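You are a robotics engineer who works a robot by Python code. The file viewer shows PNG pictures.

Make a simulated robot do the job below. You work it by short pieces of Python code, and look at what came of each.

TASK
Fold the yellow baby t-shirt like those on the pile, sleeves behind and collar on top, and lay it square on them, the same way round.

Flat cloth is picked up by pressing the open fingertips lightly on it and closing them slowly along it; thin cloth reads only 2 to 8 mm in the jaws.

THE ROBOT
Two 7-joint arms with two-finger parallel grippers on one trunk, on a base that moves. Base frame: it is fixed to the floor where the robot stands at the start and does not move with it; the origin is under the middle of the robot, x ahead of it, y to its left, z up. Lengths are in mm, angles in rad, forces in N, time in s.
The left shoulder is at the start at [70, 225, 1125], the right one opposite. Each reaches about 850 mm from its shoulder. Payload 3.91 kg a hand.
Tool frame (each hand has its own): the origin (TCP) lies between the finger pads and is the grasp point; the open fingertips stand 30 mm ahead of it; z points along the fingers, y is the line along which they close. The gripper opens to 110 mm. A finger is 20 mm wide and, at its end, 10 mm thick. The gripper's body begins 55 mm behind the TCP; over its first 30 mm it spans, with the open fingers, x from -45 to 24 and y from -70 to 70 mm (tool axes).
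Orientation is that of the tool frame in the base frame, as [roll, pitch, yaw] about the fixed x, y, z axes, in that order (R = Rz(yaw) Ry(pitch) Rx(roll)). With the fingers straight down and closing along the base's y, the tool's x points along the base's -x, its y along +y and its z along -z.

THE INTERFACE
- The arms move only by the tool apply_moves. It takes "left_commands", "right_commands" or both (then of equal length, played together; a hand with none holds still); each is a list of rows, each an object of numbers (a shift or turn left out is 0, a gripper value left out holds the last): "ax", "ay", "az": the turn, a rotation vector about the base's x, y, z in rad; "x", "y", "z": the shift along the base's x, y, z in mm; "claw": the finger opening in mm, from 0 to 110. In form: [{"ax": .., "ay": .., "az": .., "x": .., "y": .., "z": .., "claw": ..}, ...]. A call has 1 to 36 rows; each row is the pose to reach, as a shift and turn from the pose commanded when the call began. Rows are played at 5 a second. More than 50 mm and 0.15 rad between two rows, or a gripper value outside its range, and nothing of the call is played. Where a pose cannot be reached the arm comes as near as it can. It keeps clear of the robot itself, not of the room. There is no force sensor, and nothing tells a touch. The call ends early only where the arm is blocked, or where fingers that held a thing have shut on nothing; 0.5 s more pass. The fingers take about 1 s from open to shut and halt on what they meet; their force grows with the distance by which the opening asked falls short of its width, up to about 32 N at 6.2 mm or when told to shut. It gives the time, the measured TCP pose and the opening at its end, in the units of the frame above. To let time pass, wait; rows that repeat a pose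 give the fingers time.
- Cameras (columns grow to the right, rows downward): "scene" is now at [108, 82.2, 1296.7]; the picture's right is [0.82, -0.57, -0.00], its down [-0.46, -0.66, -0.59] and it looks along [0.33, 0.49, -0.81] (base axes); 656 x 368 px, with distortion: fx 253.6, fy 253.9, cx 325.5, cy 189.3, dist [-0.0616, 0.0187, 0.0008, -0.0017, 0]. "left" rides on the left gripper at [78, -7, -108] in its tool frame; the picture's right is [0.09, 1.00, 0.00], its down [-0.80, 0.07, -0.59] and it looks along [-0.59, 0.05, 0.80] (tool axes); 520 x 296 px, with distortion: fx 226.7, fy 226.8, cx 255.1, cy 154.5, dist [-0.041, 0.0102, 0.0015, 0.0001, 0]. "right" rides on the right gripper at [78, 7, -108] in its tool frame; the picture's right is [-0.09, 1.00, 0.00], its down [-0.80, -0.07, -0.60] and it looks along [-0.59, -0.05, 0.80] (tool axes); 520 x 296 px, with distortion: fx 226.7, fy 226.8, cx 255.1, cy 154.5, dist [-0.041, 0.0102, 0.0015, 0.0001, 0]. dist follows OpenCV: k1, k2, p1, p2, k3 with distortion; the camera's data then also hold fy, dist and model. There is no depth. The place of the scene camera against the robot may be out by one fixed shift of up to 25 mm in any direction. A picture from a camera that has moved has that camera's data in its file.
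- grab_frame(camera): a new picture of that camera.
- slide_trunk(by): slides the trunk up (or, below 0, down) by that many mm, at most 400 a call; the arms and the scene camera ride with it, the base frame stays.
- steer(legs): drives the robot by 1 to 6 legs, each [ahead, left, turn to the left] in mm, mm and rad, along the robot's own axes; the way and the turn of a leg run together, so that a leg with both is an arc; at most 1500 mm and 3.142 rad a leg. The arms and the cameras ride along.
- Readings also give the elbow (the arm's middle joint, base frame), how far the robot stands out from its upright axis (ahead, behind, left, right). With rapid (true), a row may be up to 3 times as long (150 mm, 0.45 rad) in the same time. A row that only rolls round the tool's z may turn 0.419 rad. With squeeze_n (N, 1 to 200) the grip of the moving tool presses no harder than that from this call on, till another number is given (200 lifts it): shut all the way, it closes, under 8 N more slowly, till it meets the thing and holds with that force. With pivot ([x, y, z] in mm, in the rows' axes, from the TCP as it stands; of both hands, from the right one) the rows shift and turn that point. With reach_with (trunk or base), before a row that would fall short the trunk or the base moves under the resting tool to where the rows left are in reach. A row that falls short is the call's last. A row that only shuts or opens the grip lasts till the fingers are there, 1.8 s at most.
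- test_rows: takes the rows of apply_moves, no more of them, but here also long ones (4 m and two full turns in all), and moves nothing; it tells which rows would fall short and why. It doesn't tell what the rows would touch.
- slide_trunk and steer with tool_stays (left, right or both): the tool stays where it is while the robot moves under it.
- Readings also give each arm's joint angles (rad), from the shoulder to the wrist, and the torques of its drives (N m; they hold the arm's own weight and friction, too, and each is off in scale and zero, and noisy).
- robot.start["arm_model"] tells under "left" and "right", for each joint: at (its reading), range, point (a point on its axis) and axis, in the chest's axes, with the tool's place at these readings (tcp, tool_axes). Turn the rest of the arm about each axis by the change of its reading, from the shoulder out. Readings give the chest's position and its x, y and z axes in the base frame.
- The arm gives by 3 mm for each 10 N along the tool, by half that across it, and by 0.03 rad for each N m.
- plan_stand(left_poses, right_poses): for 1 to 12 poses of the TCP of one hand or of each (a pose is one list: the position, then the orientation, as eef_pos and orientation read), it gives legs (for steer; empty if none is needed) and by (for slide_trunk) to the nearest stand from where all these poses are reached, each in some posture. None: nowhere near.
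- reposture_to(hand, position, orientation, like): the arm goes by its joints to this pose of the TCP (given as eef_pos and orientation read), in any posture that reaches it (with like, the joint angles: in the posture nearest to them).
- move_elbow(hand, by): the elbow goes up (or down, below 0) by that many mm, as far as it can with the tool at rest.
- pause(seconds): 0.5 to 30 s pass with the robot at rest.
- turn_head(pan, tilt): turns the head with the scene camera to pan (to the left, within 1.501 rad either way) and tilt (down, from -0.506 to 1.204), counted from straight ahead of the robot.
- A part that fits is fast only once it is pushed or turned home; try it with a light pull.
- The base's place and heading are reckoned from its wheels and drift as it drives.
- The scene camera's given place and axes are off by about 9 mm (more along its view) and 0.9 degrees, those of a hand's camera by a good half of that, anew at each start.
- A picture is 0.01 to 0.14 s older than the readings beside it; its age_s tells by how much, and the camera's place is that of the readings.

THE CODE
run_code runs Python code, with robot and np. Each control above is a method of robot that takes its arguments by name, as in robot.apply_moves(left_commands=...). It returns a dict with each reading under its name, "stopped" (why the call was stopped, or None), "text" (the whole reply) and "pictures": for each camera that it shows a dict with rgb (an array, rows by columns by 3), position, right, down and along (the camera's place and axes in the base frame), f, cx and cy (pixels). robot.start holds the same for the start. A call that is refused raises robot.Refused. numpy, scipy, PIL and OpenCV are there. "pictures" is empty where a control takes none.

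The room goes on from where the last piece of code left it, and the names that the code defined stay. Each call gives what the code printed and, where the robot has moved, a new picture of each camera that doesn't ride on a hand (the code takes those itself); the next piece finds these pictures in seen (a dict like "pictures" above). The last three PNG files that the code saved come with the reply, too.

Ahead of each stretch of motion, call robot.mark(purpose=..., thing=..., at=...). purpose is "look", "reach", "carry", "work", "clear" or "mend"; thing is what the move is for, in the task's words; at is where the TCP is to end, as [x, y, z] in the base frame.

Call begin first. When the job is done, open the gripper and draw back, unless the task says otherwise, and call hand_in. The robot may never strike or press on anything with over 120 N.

Request:
begin()

```text
The code runs in /workdir/runs/start0.
time: 0.0
left_eef_pos: [338.9, 512.4, 1095.9]
left_orientation: [-3.14, -0.002, 3.142]
left_width: 110.0
left_joint angles: [0.168, 2.492, -0.272, 1.754, -1.344, 0.881, 1.646]
left_joint torques: [6.25, 10.48, 5.61, -5.83, -0.01, -0.07, -0.02]
left_elbow: [50.0, 411.0, 1361.0]
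right_eef_pos: [436.9, 76.4, 1125.6]
right_orientation: [-3.14, -0.002, 3.142]
right_width: 110.0
right_joint angles: [2.808, -0.168, -2.34, 1.497, -0.431, 1.265, -2.749]
right_joint torques: [10.96, 7.45, -0.03, -10.44, 0.18, -0.07, -0.12]
right_elbow: [179.0, -161.0, 1398.0]
trunk travel left (down, up): [-620.0, 320.0]
robot x, y, heading: [-0.1, -0.3, -0.003]
stands out: [480.0, 260.0, 580.0, 290.0]
chest position: [3.2, 2.6, 1125.1]
chest axes: [[1.0, 0.0, -0.0028], [0.0, 1.0, -0.0023], [0.0028, 0.0023, 1.0]]
head pan, tilt: [0.969, 0.934]
at 0 s; pictures: scene
```

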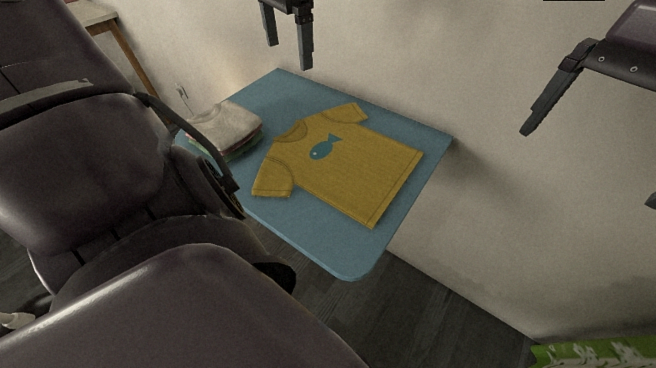

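```python
from PIL import Image
import cv2
print(robot.start.keys())
for k,v in robot.start.items():
    if k not in('pictures','text'): print(k,v)
P={}
for c in ['scene','left','right']:
    r=robot.grab_frame(camera=c)
    p=r['pictures'][c]; P[c]=p
    print(c,{k:v for k,v in p.items() if k!='rgb'})
    im=Image.fromarray(p['rgb']); im.resize((im.width*2,im.height*2),Image.LANCZOS).save(f'{c}.png')
```

```text
dict_keys(['stopped', 'text', 'time', 'left_eef_pos', 'left_orientation', 'left_width', 'left_joint angles', 'left_joint torques', 'left_elbow', 'right_eef_pos', 'right_orientation', 'right_width', 'right_joint angles', 'right_joint torques', 'right_elbow', 'trunk travel left (down, up)', 'robot x, y, heading', 'stands out', 'chest position', 'chest axes', 'head pan, tilt', 'pictures', 'arm_model'])
stopped None
time 0.0
left_eef_pos [338.9, 512.4, 1095.9]
left_orientation [-3.14, -0.002, 3.142]
left_width 110.0
left_joint angles [0.168, 2.492, -0.272, 1.754, -1.344, 0.881, 1.646]
left_joint torques [6.25, 10.48, 5.61, -5.83, -0.01, -0.07, -0.02]
left_elbow [50.0, 411.0, 1361.0]
right_eef_pos [436.9, 76.4, 1125.6]
right_orientation [-3.14, -0.002, 3.142]
right_width 110.0
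right_joint angles [2.808, -0.168, -2.34, 1.497, -0.431, 1.265, -2.749]
right_joint torques [10.96, 7.45, -0.03, -10.44, 0.18, -0.07, -0.12]
right_elbow [179.0, -161.0, 1398.0]
trunk travel left (down, up) [-620.0, 320.0]
robot x, y, heading [-0.1, -0.3, -0.003]
stands out [480.0, 260.0, 580.0, 290.0]
chest position [3.2, 2.6, 1125.1]
chest axes [[1.0, 0.0, -0.0028], [0.0, 1.0, -0.0023], [0.0028, 0.0023, 1.0]]
head pan, tilt [0.969, 0.934]
arm_model {'left': {'at': [0.16808, 2.49233, -0.2721, 1.75388, -1.34338, 0.88191, 1.64619], 'range': [[-1.15192, 2.96706], [-0.40143, 2.56563], [-2.56563, 2.56563], [0.03491, 2.51327], [-1.46608, 1.46608], [-2.00713, 2.00713], [-3.00197, 3.00197]], 'point': [[66.9, 152.4, 0.7], [66.9, 222.4, 0.9], [54.7, 276.6, 71.7], [45.8, 407.5, 236.9], [327.4, 448.8, 212.7], [332.0, 506.7, 165.2], [332.2, 506.8, 110.2]], 'axis': [[0.0, -1.0, -0.0023], [0.9854, -0.0004, 0.17], [0.1354, -0.6027, -0.7864], [-0.1658, 0.7687, -0.6178], [-0.0447, -0.6316, -0.774], [-0.9972, 0.0751, -0.0037], [-0.004, -0.003, 1.0]], 'slides': [False, False, False, False, False, False, False], 'tcp': [332.7, 507.2, -24.8], 'tool_axes': [[-1.0, -0.0002, -0.004], [-0.0003, 1.0, 0.003], [0.004, 0.003, -1.0]]}, 'right': {'at': [2.80823, -0.1679, -2.34084, 1.49732, -0.43162, 1.26519, -2.74907], 'range': [[-1.15192, 2.96706], [-0.40143, 2.56563], [-2.56563, 2.56563], [0.03491, 2.51327], [-1.46608, 1.46608], [-2.00713, 2.00713], [-3.00197, 3.00197]], 'point': [[66.9, -157.6, 0.0], [66.9, -227.6, -0.2], [95.7, -212.8, 83.8], [175.2, -164.0, 273.0], [363.5, 43.1, 215.6], [429.7, 70.6, 193.4], [429.9, 70.7, 138.4]], 'axis': [[0.0, -1.0, -0.0023], [0.9459, 0.0008, -0.3246], [0.32, 0.1649, 0.933], [-0.7168, 0.686, 0.1246], [0.2736, 0.1124, 0.9552], [-0.3827, 0.9239, 0.0009], [0.0046,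 0.0029, -1.0]], 'slides': [False, False, False, False, False, False, False], 'tcp': [430.5, 71.1, 3.4], 'tool_axes': [[-1.0, -0.0002, -0.0046], [-0.0003, 1.0, 0.0029], [0.0046, 0.0029, -1.0]]}}
scene {'position': array([ 108. ,   82.2, 1296.7]), 'right': array([ 0.8239, -0.5668, -0.001 ]), 'down': array([-0.4574, -0.6639, -0.5917]), 'along': array([ 0.3347,  0.4879, -0.8062]), 'f': 253.6, 'cx': 325.5, 'cy': 189.3, 'fy': 253.9, 'dist': array([-0.0616,  0.0187,  0.0008, -0.0017,  0.    ]), 'model': 'radial', 'age_s': 0.02}
left {'position': array([ 261.5,  506. , 1204.6]), 'right': array([-0.0868,  0.9962, -0.0028]), 'down': array([0.8024, 0.0716, 0.5924]), 'along': array([ 0.5903,  0.0492, -0.8057]), 'f': 226.7, 'cx': 255.1, 'cy': 154.5, 'fy': 226.8, 'dist': array([-0.041 ,  0.0102,  0.0015,  0.0001,  0.    ]), 'model': 'radial', 'age_s': 0.035}
right {'position': array([ 359.6,   81.9, 1233.8]), 'right': array([ 0.089 ,  0.996 , -0.0031]), 'down': array([ 0.8019, -0.0698,  0.5934]), 'along': array([ 0.5908, -0.0553, -0.8049]), 'f': 226.7, 'cx': 255.1, 'cy': 154.5, 'fy': 226.8, 'dist': array([-0.041 ,  0.0102,  0.0015,  0.0001,  0.    ]), 'model': 'radial', 'age_s': 0.016}
at 0 s; pictures: scene.png, left.png, right.png
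```

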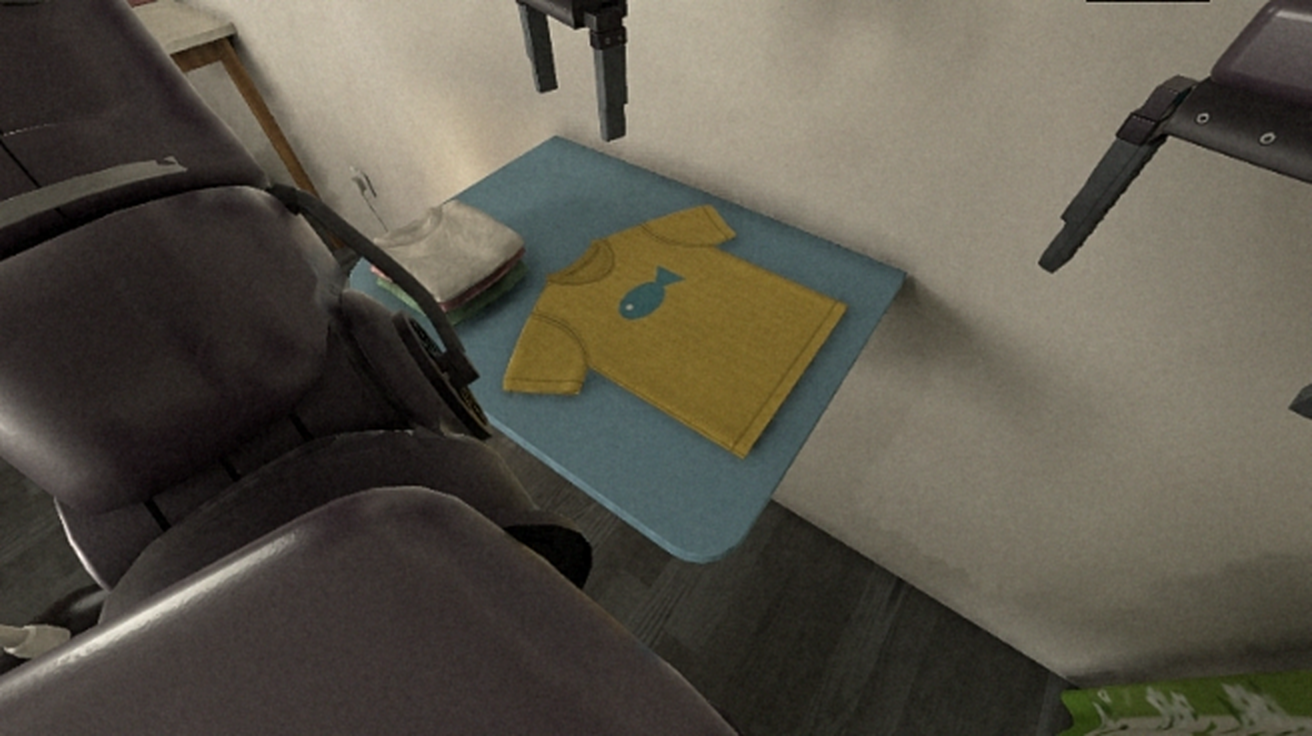

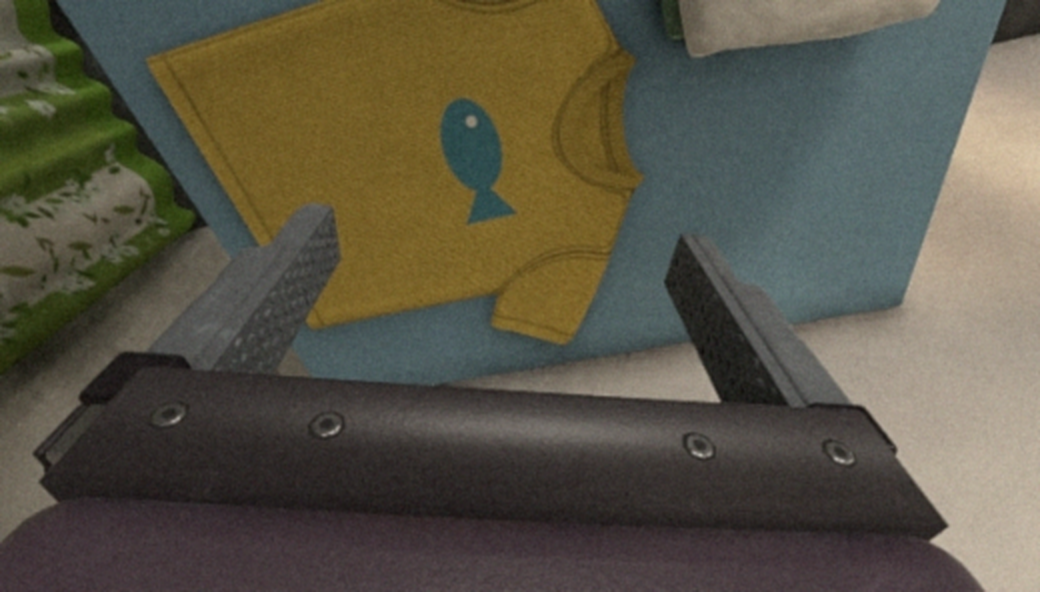

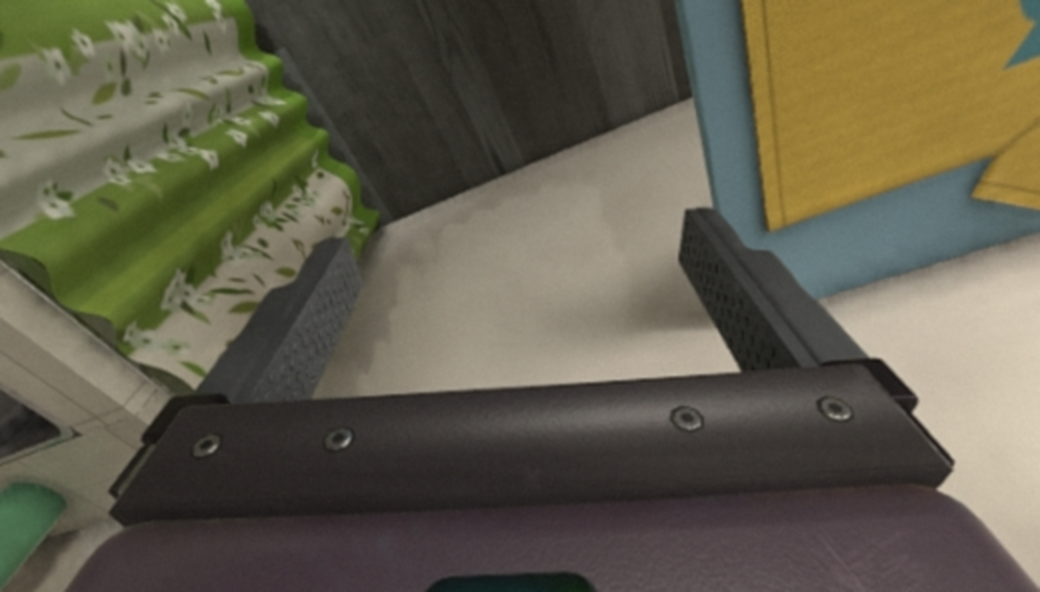

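```python
def K(p): return np.array([[p['f'],0,p['cx']],[0,p.get('fy',p['f']),p['cy']],[0,0,1.]])
def Rm(p): 
    R=np.array([p['right'],p['down'],p['along']],float).T
    u,s,vt=np.linalg.svd(R); return u@vt
def ray(p,uv):
    n=cv2.undistortPoints(np.array([[uv]],float),K(p),np.array(p['dist'],float))[0,0]
    d=Rm(p)@np.array([n[0],n[1],1]); return np.array(p['position'],float),d/np.linalg.norm(d)
def onz(p,uv,z):
    o,d=ray(p,uv); return o+d*(z-o[2])/d[2]
def proj(p,X):
    X=np.atleast_2d(np.array(X,float)); c=(X-p['position'])@Rm(p)
    return cv2.projectPoints(c,np.zeros(3),np.zeros(3),K(p),np.array(p['dist'],float))[0][:,0]
def tri(obs):
    A=np.zeros((3,3));b=np.zeros(3);rs=[]
    for p,uv in obs:
        o,d=ray(p,uv);M=np.eye(3)-np.outer(d,d);A+=M;b+=M@o;rs.append((o,M))
    X=np.linalg.solve(A,b); return X,[np.linalg.norm(M@(X-o)) for o,M in rs]
np.set_printoptions(precision=1,suppress=True)
h=lambda u,v:((u-.5)/2,(v-.5)/2)
S,L,Rr=P['scene'],P['left'],P['right']
for n,o in dict(hemfar=[(S,h(846,305)),(L,h(318,327)),(Rr,h(771,231))],hemfarLR=[(L,h(318,327)),(Rr,h(771,231))],hemnear=[(S,h(743,457)),(L,h(148,60))],eye=[(S,h(629,307)),(L,h(471,121))],
 tabfar=[(S,h(556,136)),(L,h(902,305))],tabR=[(S,h(908,273)),(Rr,h(820,298))],sl1=[(S,h(711,206)),(L,h(567,344))],sl2=[(S,h(735,236)),(L,h(492,326)),(Rr,h(973,196))],sl2LR=[(L,h(492,326)),(Rr,h(973,196))],
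 tail=[(L,h(467,224)),(Rr,h(1005,67))]).items():
    print(n,*tri(o))
def ortho(p,z,x0,x1,y0,y1,s=1.5):
    # picture: up=+x, left=+y
    xs=np.arange(x1,x0,-1/s);ys=np.arange(y1,y0,-1/s)
    X,Y=np.meshgrid(xs,ys,indexing='ij')
    pts=np.stack([X.ravel(),Y.ravel(),np.full(X.size,z)],1)
    c=(pts-p['position'])@Rm(p)
    xn=c[:,0]/c[:,2];yn=c[:,1]/c[:,2];r2=xn**2+yn**2;k1,k2,p1,p2,k3=p['dist']
    f=1+k1*r2+k2*r2*r2
    u=(xn*f+2*p1*xn*yn+p2*(r2+2*xn*xn))*p['f']+p['cx'];v=(yn*f+p1*(r2+2*yn*yn)+2*p2*xn*yn)*p['fy']+p['cy']
    bad=(c[:,2]<1)|(r2>4);u[bad]=-10
    im=cv2.remap(p['rgb'],u.reshape(X.shape).astype('f4'),v.reshape(X.shape).astype('f4'),cv2.INTER_CUBIC)
    return im
def grid(im,x0,x1,y0,y1,s=1.5,step=50):
    im=im.copy();ov=im.copy()
    for x in np.arange(np.ceil(x0/step)*step,x1,step):
        r=int((x1-x)*s);cv2.line(ov,(0,r),(im.shape[1],r),(255,255,255),1)
    for y in np.arange(np.ceil(y0/step)*step,y1,step):
        c=int((y1-y)*s);cv2.line(ov,(c,0),(c,im.shape[0]),(255,255,255),1)
    im=cv2.addWeighted(im,.8,ov,.2,0)
    for x in np.arange(np.ceil(x0/step)*step,x1,step): cv2.putText(im,str(int(x)),(2,int((x1-x)*s)-2),0,.4,(255,255,255),1)
    for y in np.arange(np.ceil(y0/step)*step,y1,step): cv2.putText(im,str(int(y)),(int((y1-y)*s)+2,12),0,.4,(255,255,255),1)
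    return im
```

```text
hemfar [584.1 323.3 823.1] [np.float64(0.36009836775589155), np.float64(0.9997194367489054), np.float64(1.3177669154212688)]
hemfarLR [584.2 323.2 823.3] [np.float64(1.1542337634689563), np.float64(1.1542337634689117)]
hemnear [328.9 232.2 820.5] [np.float64(1.4311507747741985), np.float64(1.4311507747742516)]
eye [352.1 482.2 821. ] [np.float64(4.576253259581164), np.float64(4.576253259581099)]
tabfar [502.8 968.3 798.8] [np.float64(8.857701557742718), np.float64(8.857701557742782)]
tabR [543.3 262.4 971.2] [np.float64(19.89826503399336), np.float64(19.898265033993244)]
sl1 [578.2 595.6 822. ] [np.float64(4.1664941060805365), np.float64(4.166494106080732)]
sl2 [559.1 512.7 825.1] [np.float64(5.481802577821441), np.float64(3.4830097283132893), np.float64(2.139334467164321)]
sl2LR [561. 511. 827.] [np.float64(0.5114623178465729), np.float64(0.5114623178465123)]
tail [446.3 481.  825.7] [np.float64(0.17865180570520298), np.float64(0.1786518057053016)]
at 0 s; pictures: none, as the robot has not moved
```

```python
B=(50,750,100,1050)
for c in ['scene','left']:
    Image.fromarray(grid(ortho(P[c],821,*B,s=1.2),*B,s=1.2)).save(f'o_{c}.png')
Image.fromarray(S['rgb'][70:190,160:300]).resize((1120,960),Image.BICUBIC).save('pile.png')
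```

```text
at 0 s; pictures: o_scene.png, o_left.png, pile.png
```

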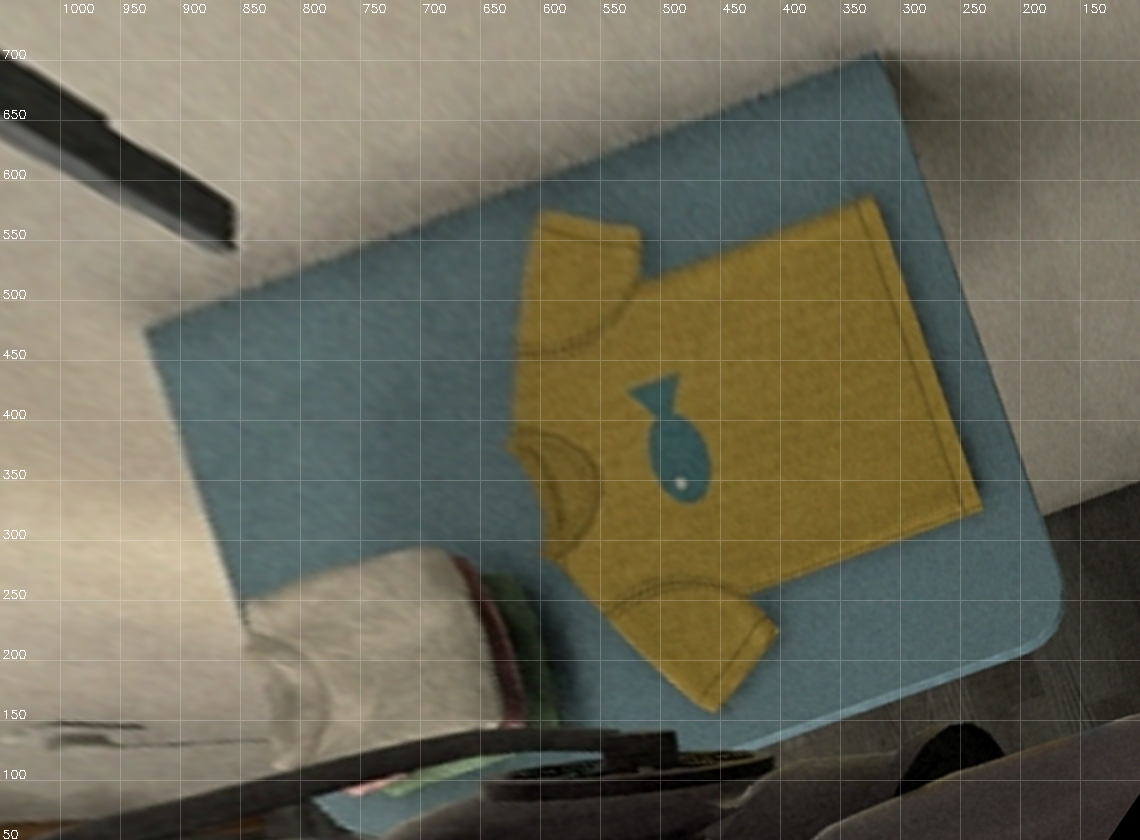

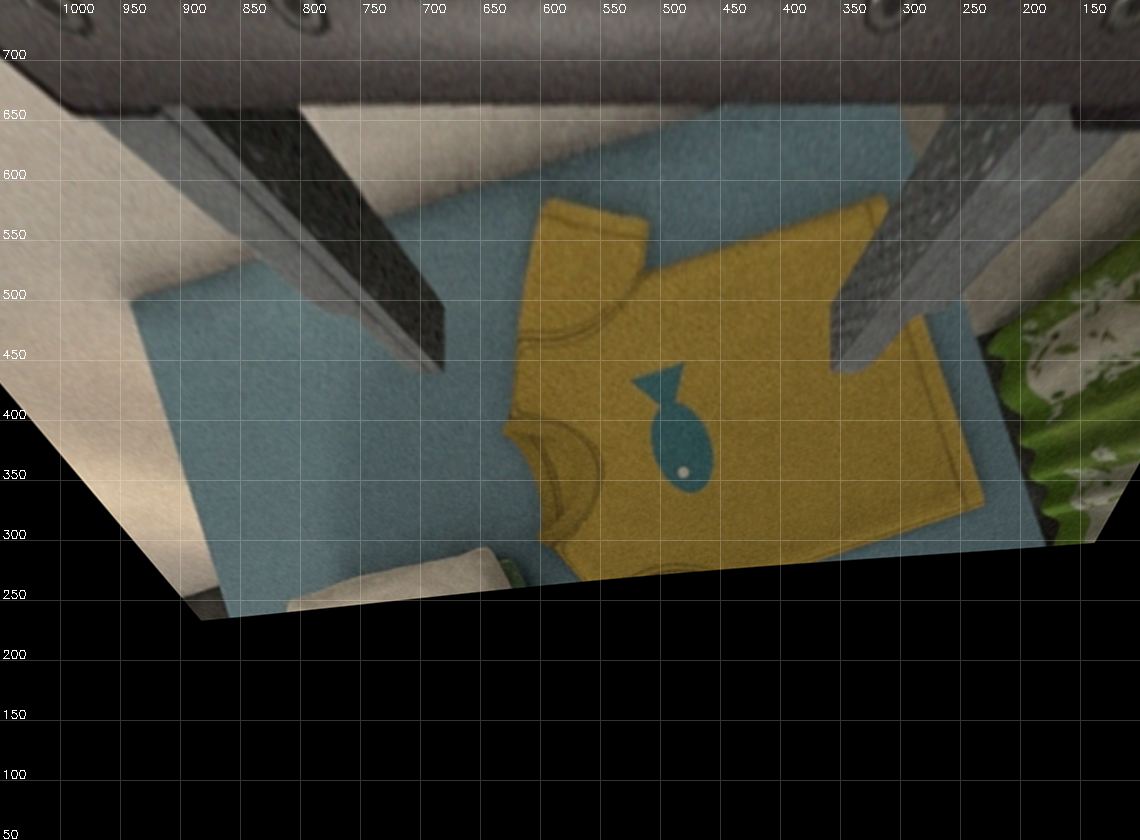

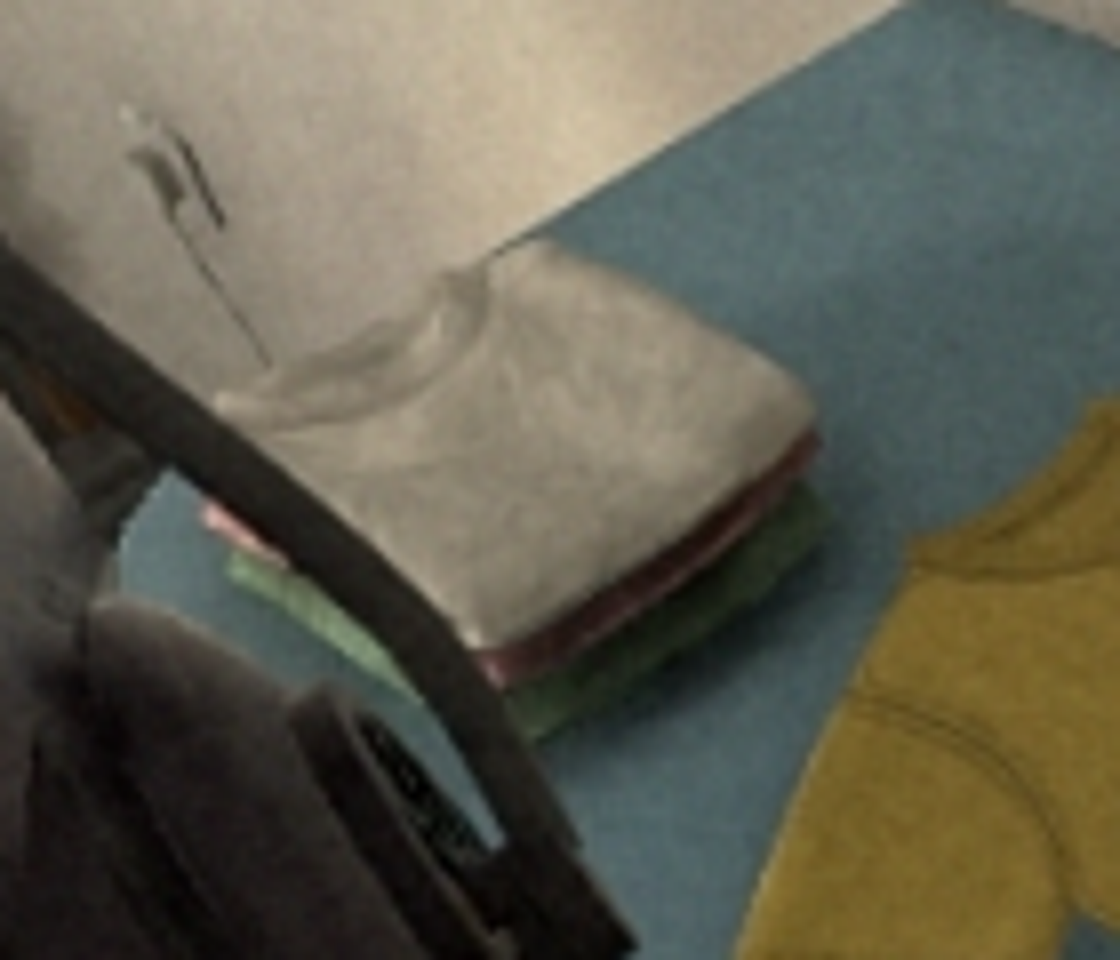

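```python
B0=(-1200,1200,-600,2000)
Image.fromarray(grid(ortho(S,0,*B0,s=.4),*B0,s=.4,step=200)).save('floor.png')
im=S['rgb'][240:368,0:140].astype(float); Image.fromarray(np.clip((im/255)**.6*255,0,255).astype('u1')).resize((980,896),Image.BICUBIC).save('ll.png')
print(onz(S,(20,320),0))
print('pile corner',tri([(S,(160+815/8-.5,70+405/8-.5)),(L,h(694,56))]))
```

```text
[-985.9 1056.9    0. ]
pile corner (array([284.7, 634.9, 858.3]), [np.float64(6.390297640912349), np.float64(6.390297640912269)])
at 0 s; pictures: floor.png, ll.png
```

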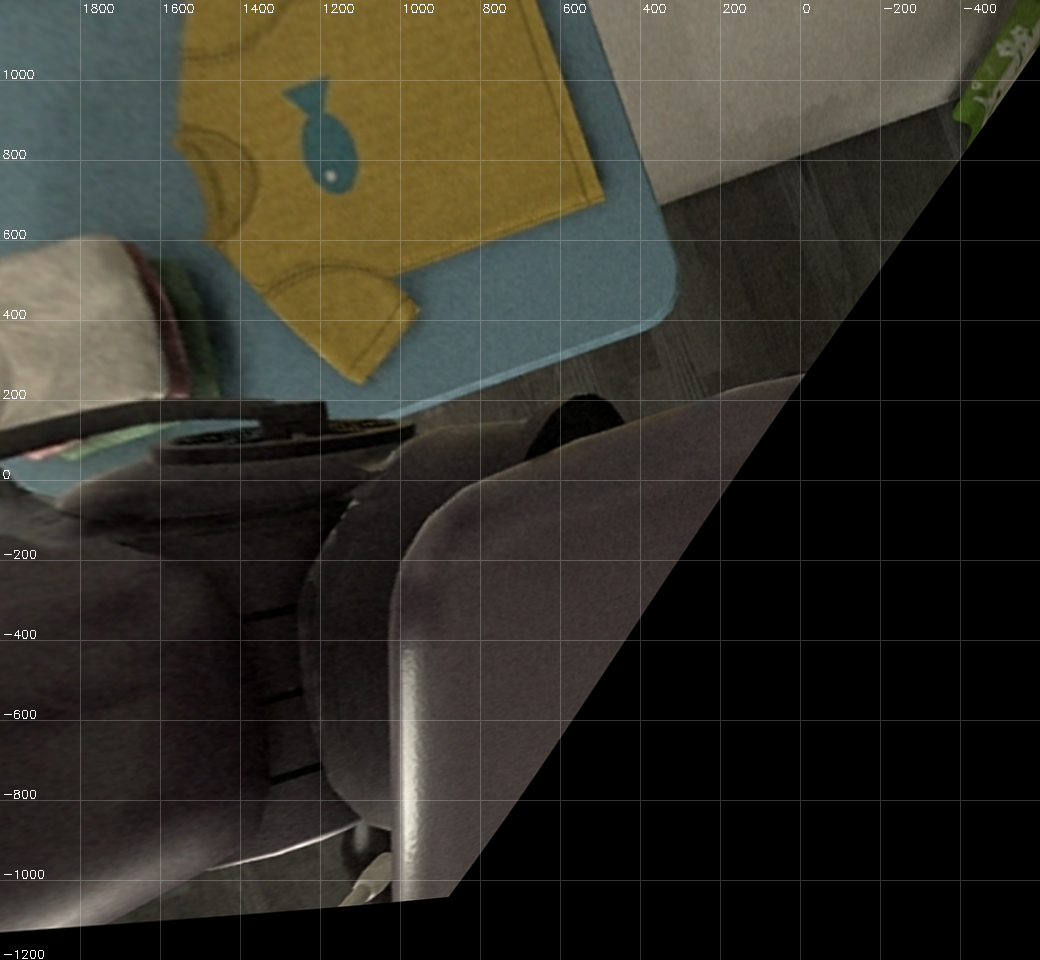

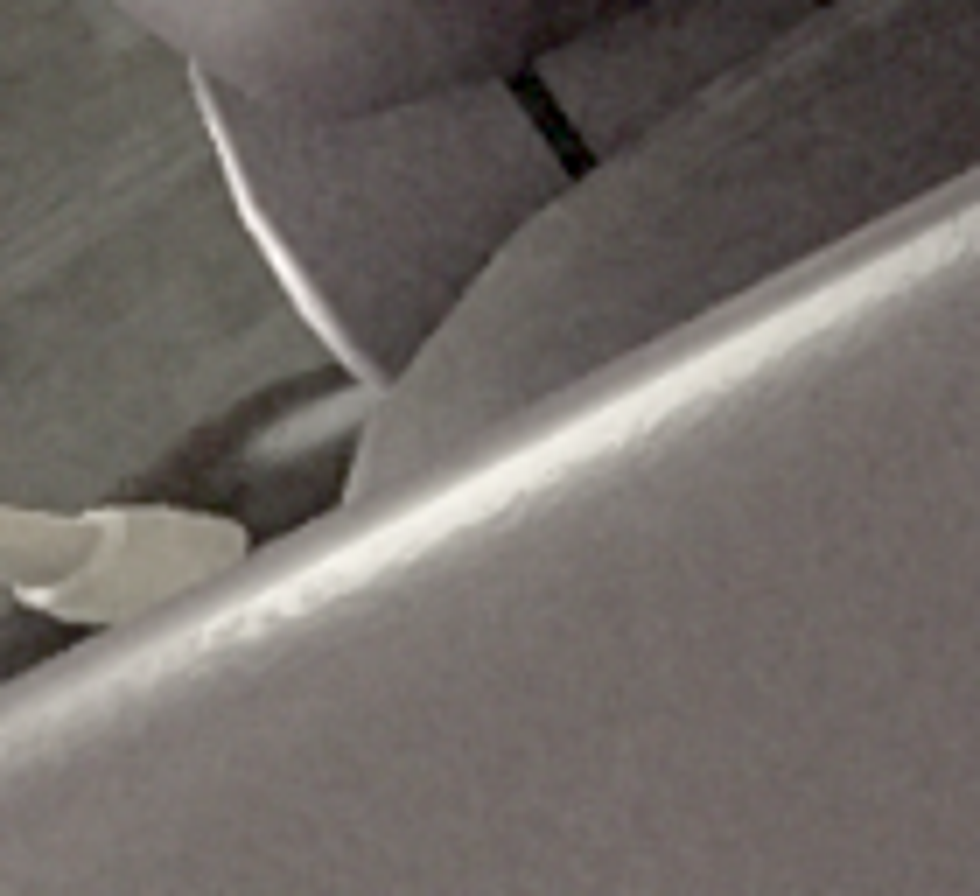

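```python
from scipy.spatial.transform import Rotation as Rot
from scipy.optimize import least_squares
AM=robot.start['arm_model']
def fk(hand,q):
    m=AM[hand];R=np.eye(3);t=np.zeros(3);pts=[]
    for i in range(7):
        p=np.array(m['point'][i]);a=np.array(m['axis'][i]);a=a/np.linalg.norm(a)
        pts.append(R@p+t)
        Ri=Rot.from_rotvec(a*(q[i]-m['at'][i])).as_matrix()
        t=t+R@(p-Ri@p);R=R@Ri
    return R@np.array(m['tcp'])+t,R@np.array(m['tool_axes']).T,pts
def ik(hand,pos,R,q0,wq=.02):
    rg=np.array(AM[hand]['range']);q0=np.clip(q0,rg[:,0]+.031,rg[:,1]-.031)
    def f(q):
        p,Rr_,_=fk(hand,q);return np.r_[(p-pos)/100,Rot.from_matrix(Rr_@R.T).as_rotvec()*2,wq*(q-q0)]
    s=least_squares(f,q0,bounds=(rg[:,0]+.03,rg[:,1]-.03));return s.x,np.linalg.norm(s.fun[:6])*100
R0=np.diag([-1.,1,-1])
Rz=lambda a:Rot.from_rotvec([0,0,a]).as_matrix()
Rx=lambda a:Rot.from_rotvec([a,0,0]).as_matrix()
Ry=lambda a:Rot.from_rotvec([0,a,0]).as_matrix()
np.set_printoptions(precision=2,suppress=True)
for hand,pos in [('left',[500,40,-275]),('right',[500,-270,-275])]:
  for yaw in [-np.pi/2,0,np.pi/2,np.pi]:
    q=np.array(AM[hand]['at']);p0=np.array(AM[hand]['tcp'])
    for s in np.linspace(0,1,12)[1:]:
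        q,e=ik(hand,p0+(np.array(pos)-p0)*s,Rz(yaw*s)@R0,q)
    print(hand,round(yaw,2),q,round(e,1),fk(hand,q)[2][3])
def rowsto(cur,goal,claw=None):
    rv=Rot.from_matrix(goal[1]@cur[1].T).as_rotvec();d=np.array(goal[0])-cur[0]
    r=dict(x=d[0],y=d[1],z=d[2],ax=rv[0],ay=rv[1],az=rv[2])
    if claw is not None:r['claw']=claw
    return {k:float(v) for k,v in r.items()}
st=robot.start
def pose(r,hand): return np.array(r[hand+'_eef_pos'],float),Rot.from_euler('xyz',r[hand+'_orientation']).as_matrix()
cl,cr=pose(st,'left'),pose(st,'right')
for yr in [np.pi/2,-np.pi/2]:
    print(robot.test_rows(left_commands=[rowsto(cl,([500,40,850],Rz(-np.pi/2)@R0))],right_commands=[rowsto(cr,([500,-270,850],Rz(yr)@R0))])['text'])
```

```text
left -1.57 [-1.12  2.54  1.    1.91 -0.88  0.2   1.32] 78.3 [302.2  379.18 103.22]
left 0 [-1.12  2.54  1.    1.91 -0.88  0.2   2.89] 78.3 [302.2  379.18 103.22]
left 1.57 [-1.12  2.54  1.02  1.42 -1.35  0.79  2.97] 262.9 [302.15 378.95 103.68]
left 3.14 [-1.12  2.54  0.24  1.26 -1.44  1.98  2.97] 460.2 [299.72 389.17  92.54]
right -1.57 [ 2.19  0.64 -2.54  1.73 -0.95  0.39 -2.17] 0.0 [ 277.39 -398.69  129.51]
right 0 [ 2.25  0.41 -2.54  1.97 -0.96  0.12 -2.97] 112.9 [ 294.41 -337.42  162.85]
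right 1.57 [ 2.08 -0.3  -2.54  2.48 -1.44 -0.67 -2.97] 259.1 [ 322.53 -129.45  123.98]
right 3.14 [ 1.8   0.27 -2.54  1.05  1.44  1.98 -2.97] 379.1 [ 355.08 -296.09   51.34]
left hand would fall short: row 1 (row 1: joint 1, 2 at its end (1 is at the shoulder); short by 113.0 mm and 0.314 rad; the last pose is in reach with the trunk moved by 50.0 mm; with reach_with the robot looks for a place from which the rows are in reach)
right hand would fall short: row 1 (row 1: joint 3, 7 at its end (1 is at the shoulder); short by 355.0 mm and 1.239 rad; another posture of the arm reaches the last pose; with reach_with the robot looks for a place from which the rows are in reach)
left hand would fall short: row 1 (row 1: joint 1, 2 at its end (1 is at the shoulder); short by 113.0 mm and 0.314 rad; the last pose is in reach with the trunk moved by 50.0 mm; with reach_with the robot looks for a place from which the rows are in reach)
at 0 s; pictures: scene
```

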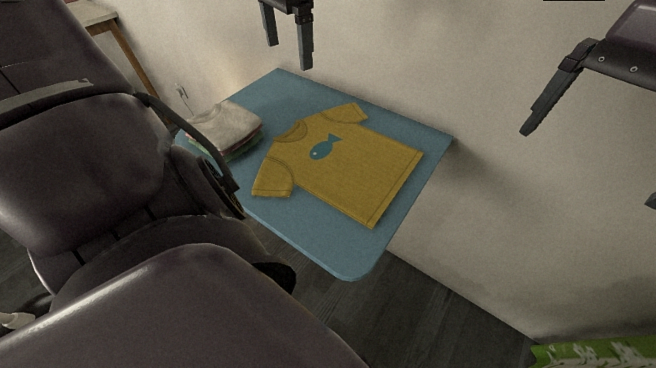

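```python
rng=np.random.default_rng(0)
def margin(hand,q):
    rg=np.array(AM[hand]['range']);return np.min(np.minimum(q-rg[:,0],rg[:,1]-q))
def sols(hand,pos,R,n=25):
    rg=np.array(AM[hand]['range']);out=[]
    for i in range(n):
        q,e=ik(hand,np.array(pos,float),R,rng.uniform(rg[:,0],rg[:,1]),wq=.002)
        if e<1.5: out.append(q)
    return sorted(out,key=lambda q:-margin(hand,q))
import time
t=time.time()
for hand,pos,yaw in [('left',[500,40,-275],-np.pi/2),('right',[500,-270,-275],np.pi/2),('right',[500,-270,-275],-np.pi/2)]:
    print(hand,pos,yaw)
    for q in sols(hand,pos,Rz(yaw)@R0)[:12]: print('  ',q,round(margin(hand,q),2),fk(hand,q)[2][3].round())
print(time.time()-t)
```

```text
left [500, 40, -275] -1.5707963267948966
   [ 2.2  -0.02 -2.54  1.62 -0.57  0.59  1.63] 0.03 [318. 205. 166.]
   [ 1.66  0.28 -1.74  1.45 -1.44  0.11  1.17] 0.03 [359. 287.  25.]
   [ 1.66  0.28 -1.74  1.45 -1.44  0.11  1.17] 0.03 [359. 287.  25.]
   [ 1.66  0.28 -1.74  1.45 -1.44  0.11  1.17] 0.03 [359. 287.  25.]
right [500, -270, -275] 1.5707963267948966
   [ 1.79  0.85 -1.92  1.64 -1.38  0.13  0.78] 0.09 [ 275. -441.   40.]
   [-0.97  2.48  0.64  1.72 -0.98  0.38  0.95] 0.09 [ 277. -403.  124.]
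   [ 1.77  0.86 -1.88  1.64 -1.4   0.12  0.77] 0.06 [ 275. -442.   35.]
   [-0.92  2.54  0.54  1.74 -0.89  0.42  1.  ] 0.03 [ 278. -390.  140.]
   [ 2.19  0.64 -2.54  1.73 -0.95  0.39  0.97] 0.03 [ 277. -399.  130.]
   [ 1.72  0.86 -1.82  1.63 -1.44  0.09  0.76] 0.03 [ 275. -443.   26.]
   [-0.92  2.54  0.54  1.74 -0.89  0.42  1.  ] 0.03 [ 278. -390.  140.]
   [ 1.72  0.86 -1.82  1.63 -1.44  0.09  0.76] 0.03 [ 275. -443.   26.]
   [ 1.72  0.86 -1.82  1.63 -1.44  0.09  0.76] 0.03 [ 275. -443.   26.]
   [-0.92  2.54  0.54  1.74 -0.89  0.42  1.  ] 0.03 [ 278. -390.  140.]
   [ 1.72  0.86 -1.82  1.63 -1.44  0.09  0.76] 0.03 [ 275. -443.   26.]
   [-1.12  2.37  0.88  1.69 -1.18  0.27  0.86] 0.03 [ 276. -425.   87.]
right [500, -270, -275] -1.5707963267948966
   [ 2.11  0.71 -2.4   1.71 -1.07  0.34 -2.23] 0.16 [ 277. -413.  109.]
   [ 2.19  0.64 -2.54  1.73 -0.95  0.39 -2.17] 0.03 [ 277. -399.  130.]
   [-0.92  2.54  0.54  1.74 -0.89  0.42 -2.14] 0.03 [ 278. -390.  140.]
   [-0.92  2.54  0.54  1.74 -0.89  0.42 -2.14] 0.03 [ 278. -390.  140.]
   [ 1.72  0.86 -1.82  1.63 -1.44  0.09 -2.38] 0.03 [ 275. -443.   26.]
2.8141889572143555
at 0 s; pictures: none, as the robot has not moved
```

```python
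def rotm(a,t):
    c,s=np.cos(t),np.sin(t);x,y,z=a;C=1-c
    return np.array([[c+x*x*C,x*y*C-z*s,x*z*C+y*s],[y*x*C+z*s,c+y*y*C,y*z*C-x*s],[z*x*C-y*s,z*y*C+x*s,c+z*z*C]])
MD={hd:dict(p=np.array(AM[hd]['point']),a=np.array(AM[hd]['axis'])/np.linalg.norm(AM[hd]['axis'],axis=1)[:,None],at=np.array(AM[hd]['at']),rg=np.array(AM[hd]['range']),tcp=np.array(AM[hd]['tcp']),R=Rot.from_matrix(np.array(AM[hd]['tool_axes']).T).as_matrix()) for hd in AM}
def fkj(hd,q):
    m=MD[hd];R=np.eye(3);t=np.zeros(3);pts=np.zeros((7,3));ax=np.zeros((7,3))
    for i in range(7):
        p=m['p'][i];pts[i]=R@p+t;ax[i]=R@m['a'][i]
        Ri=rotm(m['a'][i],q[i]-m['at'][i]);t=t+R@(p-Ri@p);R=R@Ri
    x=R@m['tcp']+t
    return x,R@m['R'],pts,np.vstack([np.cross(ax,x-pts).T/300,ax.T])
def ikm(hd,pos,R,q,it=50):
    rg=MD[hd]['rg'];q=np.array(q,float)
    for k in range(it):
        x,Rc,pts,J=fkj(hd,q)
        e=np.r_[(pos-x)/300,Rot.from_matrix(R@Rc.T).as_rotvec()]
        Jp=J.T@np.linalg.inv(J@J.T+1e-3*np.eye(6))
        g=np.exp(-(q-rg[:,0])*6)-np.exp(-(rg[:,1]-q)*6)
        n=np.linalg.svd(J)[2][-1]
        dq=Jp@e+(n*np.clip(n@g*.4,-.1,.1) if k<it-4 else 0)
        q=q+dq/max(1,np.abs(dq).max()/.3)
    x,Rc,pts,J=fkj(hd,q)
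    err=np.linalg.norm(pos-x)
    return q,(margin(hd,q) if err<2 else -1),pts
QL=np.array([1.7,.4,-2.,1.4,-.9,.3,1.3]);QR=np.array([1.8,.7,-2.1,1.4,-.9,.3,-2.2])
def evalstand(keys,w0,u0,phi,zc,verbose=False):
    out=[]
    for hd,p,R,j7 in keys:
        Rs=Rz(-phi);pos=Rs@(np.array(p,float)-[w0,u0,zc])-[3,2.6,0]
        q0=(QL if hd=='left' else QR).copy();q0[6]=j7
        q,m,pts=ikm(hd,pos,Rs@R,q0,30);out.append(m)
        if verbose:print(hd,p,q,round(m,2),(Rz(phi)@pts[3]+[w0,u0,zc]).round())
    return np.array(out)
z0=848
RLs=Rz(-np.pi/2)@R0;RRs=Rz(np.pi/2)@R0
side=[(hd,(w,u,z),R,j7) for hd,u,R,j7 in[('left',430,RLs,1.3),('right',118,RRs,.8)] for w,z in[(452,z0),(602,z0),(602,z0+165),(452,z0+165)]]
t=time.time()
for zc in[1125,1225,1300]:
  for w0 in[0,50]:
    for u0,phi in[(280,0),(380,0),(250,.3),(150,.3)]:
        print(zc,w0,u0,phi,evalstand(side,w0,u0,phi,zc))
print(time.time()-t)
```

```text
1125 0 280 0 [0.35 0.32 0.18 0.29 0.34 0.31 0.17 0.27]
1125 0 380 0 [0.41 0.32 0.17 0.39 0.25 0.28 0.13 0.13]
1125 0 250 0.3 [ 0.4   0.09 -0.12  0.38  0.21  0.26  0.11  0.08]
1125 0 150 0.3 [ 0.36  0.1  -0.19  0.29  0.33  0.31  0.2   0.26]
1125 50 280 0 [0.35 0.34 0.24 0.28 0.33 0.33 0.23 0.26]
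1125 50 380 0 [0.42 0.37 0.29 0.4  0.22 0.28 0.15 0.09]
1125 50 250 0.3 [0.42 0.34 0.22 0.39 0.19 0.25 0.11 0.06]
1125 50 150 0.3 [0.35 0.32 0.17 0.29 0.32 0.32 0.23 0.27]
1225 0 280 0 [0.39 0.37 0.28 0.33 0.38 0.36 0.27 0.32]
1225 0 380 0 [0.41 0.35 0.29 0.41 0.35 0.36 0.23 0.2 ]
1225 0 250 0.3 [ 0.41 -0.12  0.06  0.4   0.33  0.36  0.2   0.16]
1225 0 150 0.3 [ 0.4  -0.09  0.04  0.33  0.38  0.37  0.27  0.31]
1225 50 280 0 [0.38 0.39 0.31 0.33 0.37 0.38 0.3  0.31]
1225 50 380 0 [0.42 0.38 0.35 0.43 0.33 0.37 0.23 0.16]
1225 50 250 0.3 [0.42 0.3  0.32 0.41 0.31 0.35 0.19 0.14]
1225 50 150 0.3 [0.4  0.36 0.29 0.33 0.37 0.38 0.29 0.28]
1300 0 280 0 [0.45 0.42 0.32 0.35 0.44 0.41 0.31 0.34]
1300 0 380 0 [0.44 0.22 0.32 0.41 0.45 0.43 0.28 0.26]
1300 0 250 0.3 [ 0.43 -0.59  0.08  0.4   0.45  0.45  0.27  0.22]
1300 0 150 0.3 [ 0.45 -0.51  0.09  0.36  0.44  0.43  0.31  0.33]
1300 50 280 0 [0.45 0.44 0.34 0.35 0.44 0.43 0.34 0.33]
1300 50 380 0 [0.44 0.41 0.37 0.42 0.45 0.45 0.29 0.23]
1300 50 250 0.3 [0.44 0.19 0.34 0.42 0.45 0.45 0.26 0.2 ]
1300 50 150 0.3 [0.46 0.37 0.32 0.36 0.43 0.44 0.32 0.33]
1.2124652862548828
at 0 s; pictures: none, as the robot has not moved
```

```python
RN=R0;RF=Rz(np.pi)@R0
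def cross(nearh,jn,jf,tilt=.35):
    farh='left' if nearh=='right' else 'right';ks=[]
    for hd,dw,R,j7 in[(nearh,-62,RN,jn),(farh,62,RF,jf)]:
        ks+=[(hd,(527+dw,280,z0),R,j7),(hd,(500+dw,330,z0+250),R,j7),(hd,(400+dw,680,z0+240),Rx(tilt*.5)@R,j7),(hd,(400+dw,505,z0+50),Rx(tilt)@R,j7)]
    return ks
for name,ks in[('Lnear',cross('left',2.6,-.6)),('Rnear',cross('right',2.4,0))]:
    res=[]
    for zc in[1250,1330]:
      for w0 in[0,40]:
        for u0 in[250,330,410,490]:
          for phi in([0,.3,.6] if name=='Lnear' else[0,-.3,-.6]):
            m=evalstand(ks,w0,u0,phi,zc);res.append((m.min(),zc,w0,u0,phi,m))
    res.sort(key=lambda r:-r[0]);print(name)
    for r in res[:8]:print(r[1:])
    for r in res:
        if r[1:5] in[(1250,40,410,0),(1250,40,330,0),(1330,40,410,0)]:print('  *',r[1:])
```

```text
Lnear
(1330, 40, 330, 0.3, array([-0.01,  0.03,  0.19, -0.04,  0.48,  0.33, -0.07,  0.64]))
(1330, 40, 250, 0.6, array([-0.09,  0.11,  0.28,  0.21,  0.5 ,  0.26,  0.09,  0.65]))
(1250, 0, 330, 0.3, array([-0.09,  0.13,  0.18, -0.03,  0.39,  0.27, -0.11,  0.59]))
(1250, 40, 250, 0.6, array([-0.13,  0.13,  0.25,  0.21,  0.38,  0.21,  0.08,  0.58]))
(1250, 40, 330, 0.3, array([ 0.02,  0.03,  0.15, -0.14,  0.4 ,  0.29, -0.07,  0.59]))
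(1330, 0, 330, 0.3, array([-0.26,  0.13,  0.22,  0.06,  0.47,  0.31, -0.12,  0.64]))
(1250, 40, 410, 0.3, array([-0.26,  0.02,  0.21, -0.22,  0.39,  0.21,  0.27,  0.59]))
(1330, 0, 410, 0, array([-0.01, -0.06,  0.11, -0.21,  0.44,  0.34, -0.26,  0.51]))
  * (1330, 40, 410, 0, array([ 0.12, -0.17,  0.  , -0.33,  0.46,  0.36, -0.19,  0.55]))
  * (1250, 40, 410, 0, array([ 0.13, -0.17, -0.02, -0.43,  0.4 ,  0.34, -0.17,  0.58]))
  * (1250, 40, 330, 0, array([ 0.09, -0.15, -0.26, -0.33,  0.39,  0.37, -0.49,  0.33]))
Rnear
(1250, 40, 490, -0.3, array([ 0.39,  0.2 , -0.21,  0.13,  0.04,  0.34, -0.01,  0.26]))
(1250, 40, 410, 0, array([ 0.25, -0.07, -0.29, -0.06, -0.2 ,  0.17,  0.12,  0.27]))
(1250, 0, 490, -0.3, array([ 0.39,  0.28, -0.15,  0.2 , -0.32,  0.27,  0.01,  0.25]))
(1330, 40, 490, -0.3, array([ 0.44,  0.2 , -0.16,  0.34, -0.38,  0.36,  0.05,  0.26]))
(1250, 40, 410, -0.3, array([ 0.34,  0.08, -0.43,  0.09,  0.38,  0.34, -0.26,  0.22]))
(1330, 40, 490, -0.6, array([ 0.24,  0.29, -0.44,  0.29,  0.45,  0.32, -0.13,  0.23]))
(1250, 0, 410, -0.3, array([ 0.35,  0.18, -0.45,  0.17,  0.33,  0.3 , -0.17,  0.21]))
(1330, 40, 410, -0.3, array([ 0.39,  0.09, -0.46,  0.33,  0.33,  0.37, -0.18,  0.24]))
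  * (1250, 40, 410, 0, array([ 0.25, -0.07, -0.29, -0.06, -0.2 ,  0.17,  0.12,  0.27]))
  * (1250, 40, 330, 0, array([ 0.14, -0.15, -0.47, -0.04,  0.17,  0.37,  0.  ,  0.25]))
  * (1330, 40, 410, 0, array([ 0.39, -0.07, -0.23,  0.24, -1.  ,  0.19,  0.17,  0.25]))
at 0 s; pictures: none, as the robot has not moved
```

```python
TH=np.radians(20.2)
def T2B(p): return Rz(TH)@np.array(p,float)
def B2T(p): return Rz(-TH)@np.array(p,float)
def show(r):
    for k in ['stopped','time','left_eef_pos','left_orientation','left_width','left_joint angles','right_eef_pos','right_orientation','right_width','right_joint angles','robot x, y, heading','chest position']:
        print(k,r.get(k))
def leg(r,w,u,phi):
    x,y,hd=r['robot x, y, heading'];d=T2B([w,u,0])-[x,y,0];dt=TH+phi-hd
    v=Rz(-hd-dt/2)@d/np.sinc(dt/2/np.pi);return [float(v[0]),float(v[1]),float(dt)]
robot.mark(purpose='reach',thing='yellow baby t-shirt',at=[float(v) for v in T2B([452,430,950])])
r=robot.slide_trunk(by=125)
r=robot.steer(legs=[leg(r,20,310,0)]);print(r['text'])
r=robot.turn_head(pan=0.1,tilt=0.98)
show(r)
def snap(cams=('scene','left','right'),save=True,k=2):
    out={}
    for c in cams:
        p=robot.grab_frame(camera=c)['pictures'][c];out[c]=p
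        if save:
            im=Image.fromarray(p['rgb']); im.resize((im.width*k,im.height*k),Image.LANCZOS).save(f'{c}.png')
    return out
P1=snap()
```

```text
time: 5.1
left_eef_pos: [52.5, 891.4, 1220.8]
left_orientation: [-3.138, -0.002, -2.787]
left_width: 110.0
left_joint angles: [0.166, 2.496, -0.272, 1.752, -1.344, 0.887, 1.644]
left_joint torques: [6.76, 11.09, 5.62, -5.07, -0.08, -0.02, 0.05]
left_elbow: [-183.0, 694.0, 1486.0]
right_eef_pos: [295.3, 516.3, 1250.3]
right_orientation: [-3.138, -0.002, -2.787]
right_width: 110.0
right_joint angles: [2.81, -0.168, -2.342, 1.497, -0.429, 1.267, -2.747]
right_joint torques: [11.33, 7.78, -0.39, -10.08, 0.28, -0.17, -0.18]
right_elbow: [136.0, 204.0, 1522.0]
trunk travel left (down, up): [-745.0, 195.0]
robot x, y, heading: [-87.0, 294.3, 0.354]
stands out: [490.0, 260.0, 580.0, 280.0]
chest position: [-85.7, 297.2, 1249.4]
chest axes: [[0.9381, 0.3464, -0.0026], [-0.3465, 0.9381, -0.003], [0.0014, 0.0037, 1.0]]
head pan, tilt: [0.969, 0.934]
stopped None
time 6.7
left_eef_pos [53.1, 890.9, 1221.1]
left_orientation [-3.138, -0.003, -2.787]
left_width 110.0
left_joint angles [0.166, 2.496, -0.272, 1.751, -1.344, 0.887, 1.644]
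right_eef_pos [295.9, 515.7, 1250.4]
right_orientation [-3.138, -0.002, -2.787]
right_width 110.0
right_joint angles [2.81, -0.169, -2.342, 1.496, -0.429, 1.269, -2.747]
robot x, y, heading [-87.0, 294.2, 0.354]
chest position [-85.1, 296.4, 1249.4]
at 7 s; pictures: scene, scene.png, left.png, right.png
```

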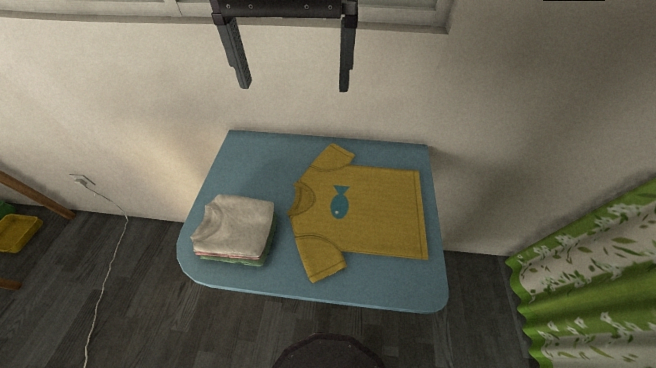

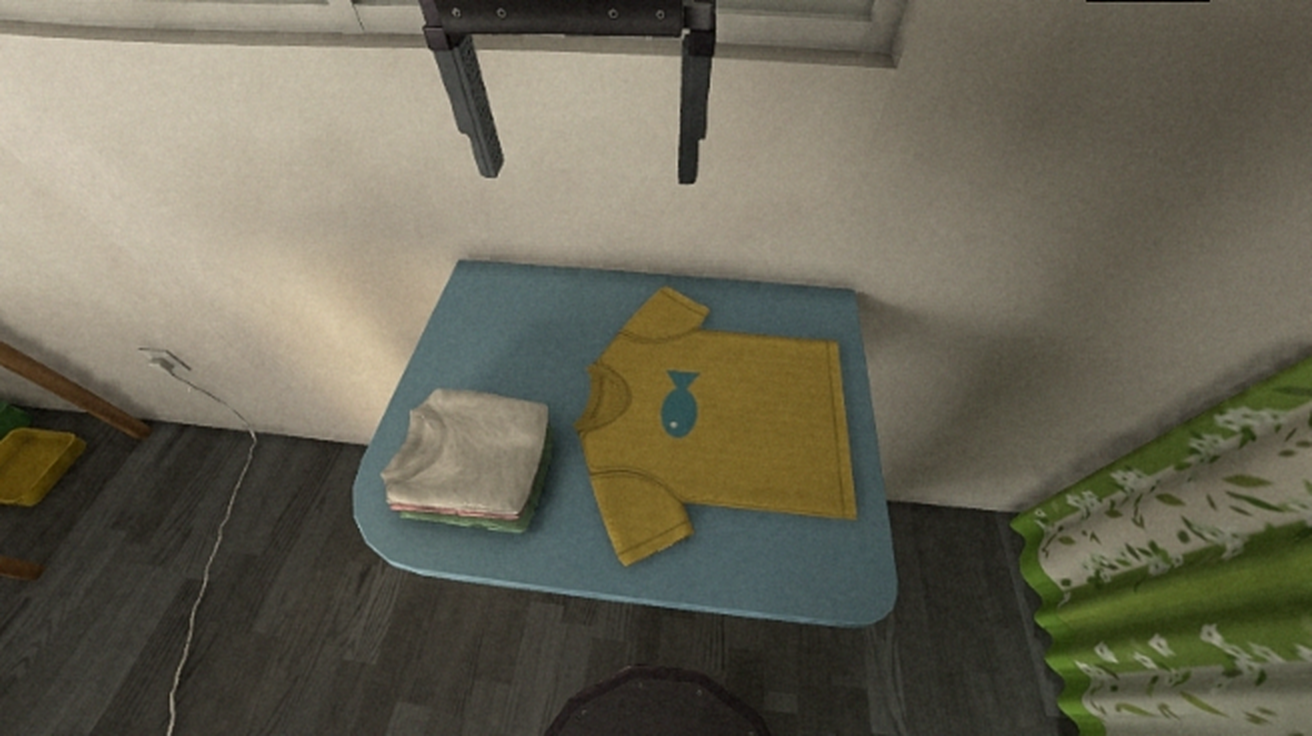

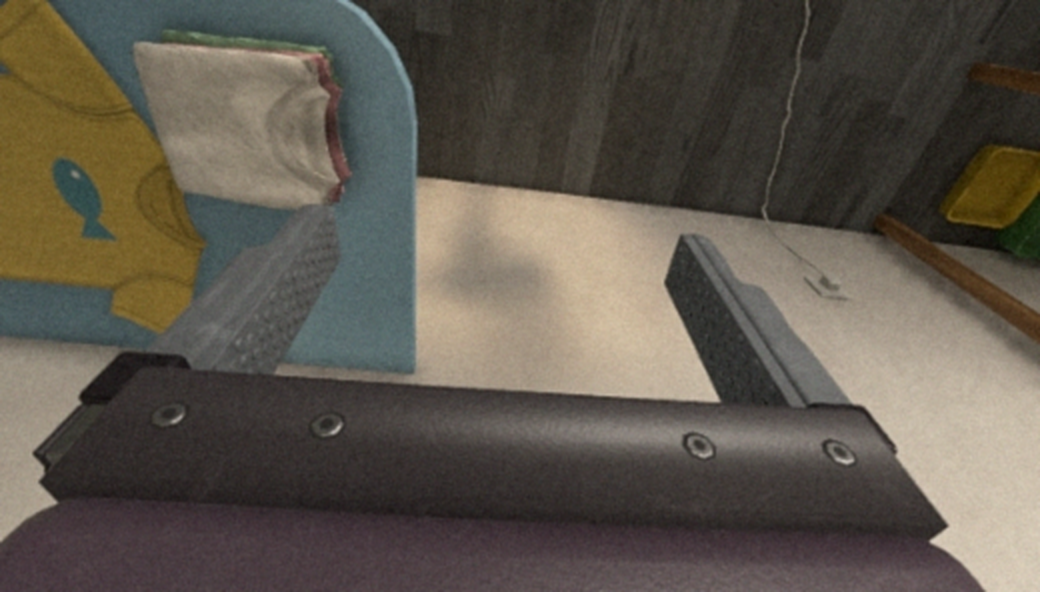

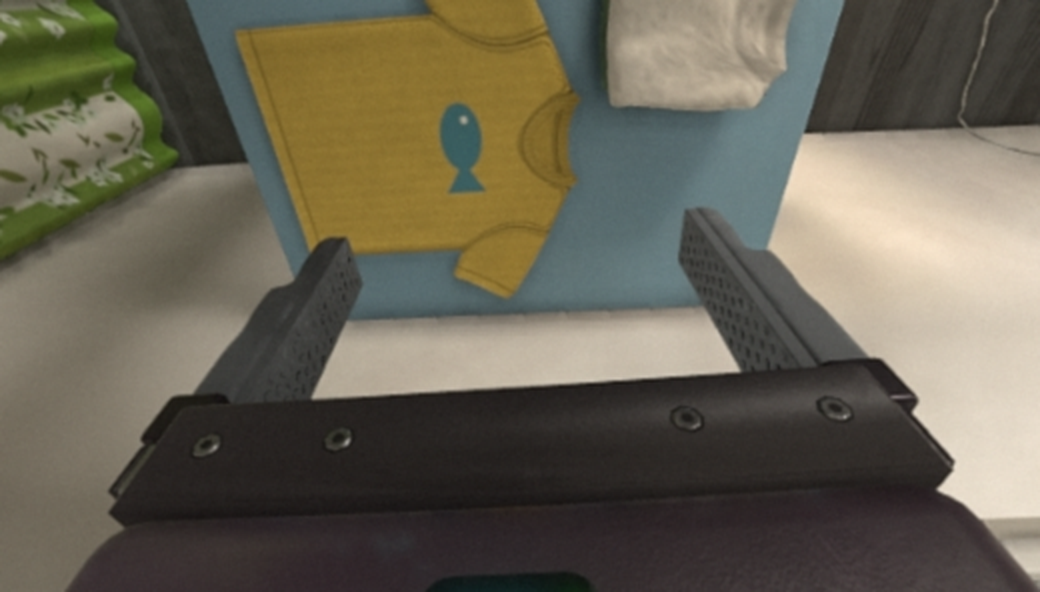

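```python
def toT(p):
    q=dict(p)
    for k in['position','right','down','along']:q[k]=B2T(p[k])
    return q
B=(230,800,20,760)
for c in['scene','right']:
    Image.fromarray(grid(ortho(toT(P1[c]),821,*B,s=1.6),*B,s=1.6)).save(f'o_{c}.png')
a=Image.fromarray(P1['scene']['rgb'][185:275,180:290]).resize((770,630),Image.BICUBIC)
b=Image.fromarray(P1['left']['rgb'][10:115,60:180]).resize((720,630),Image.BICUBIC)
Image.fromarray(np.hstack([a,b])).save('pile.png')
```

```text
at 7 s; pictures: o_scene.png, o_right.png, pile.png
```

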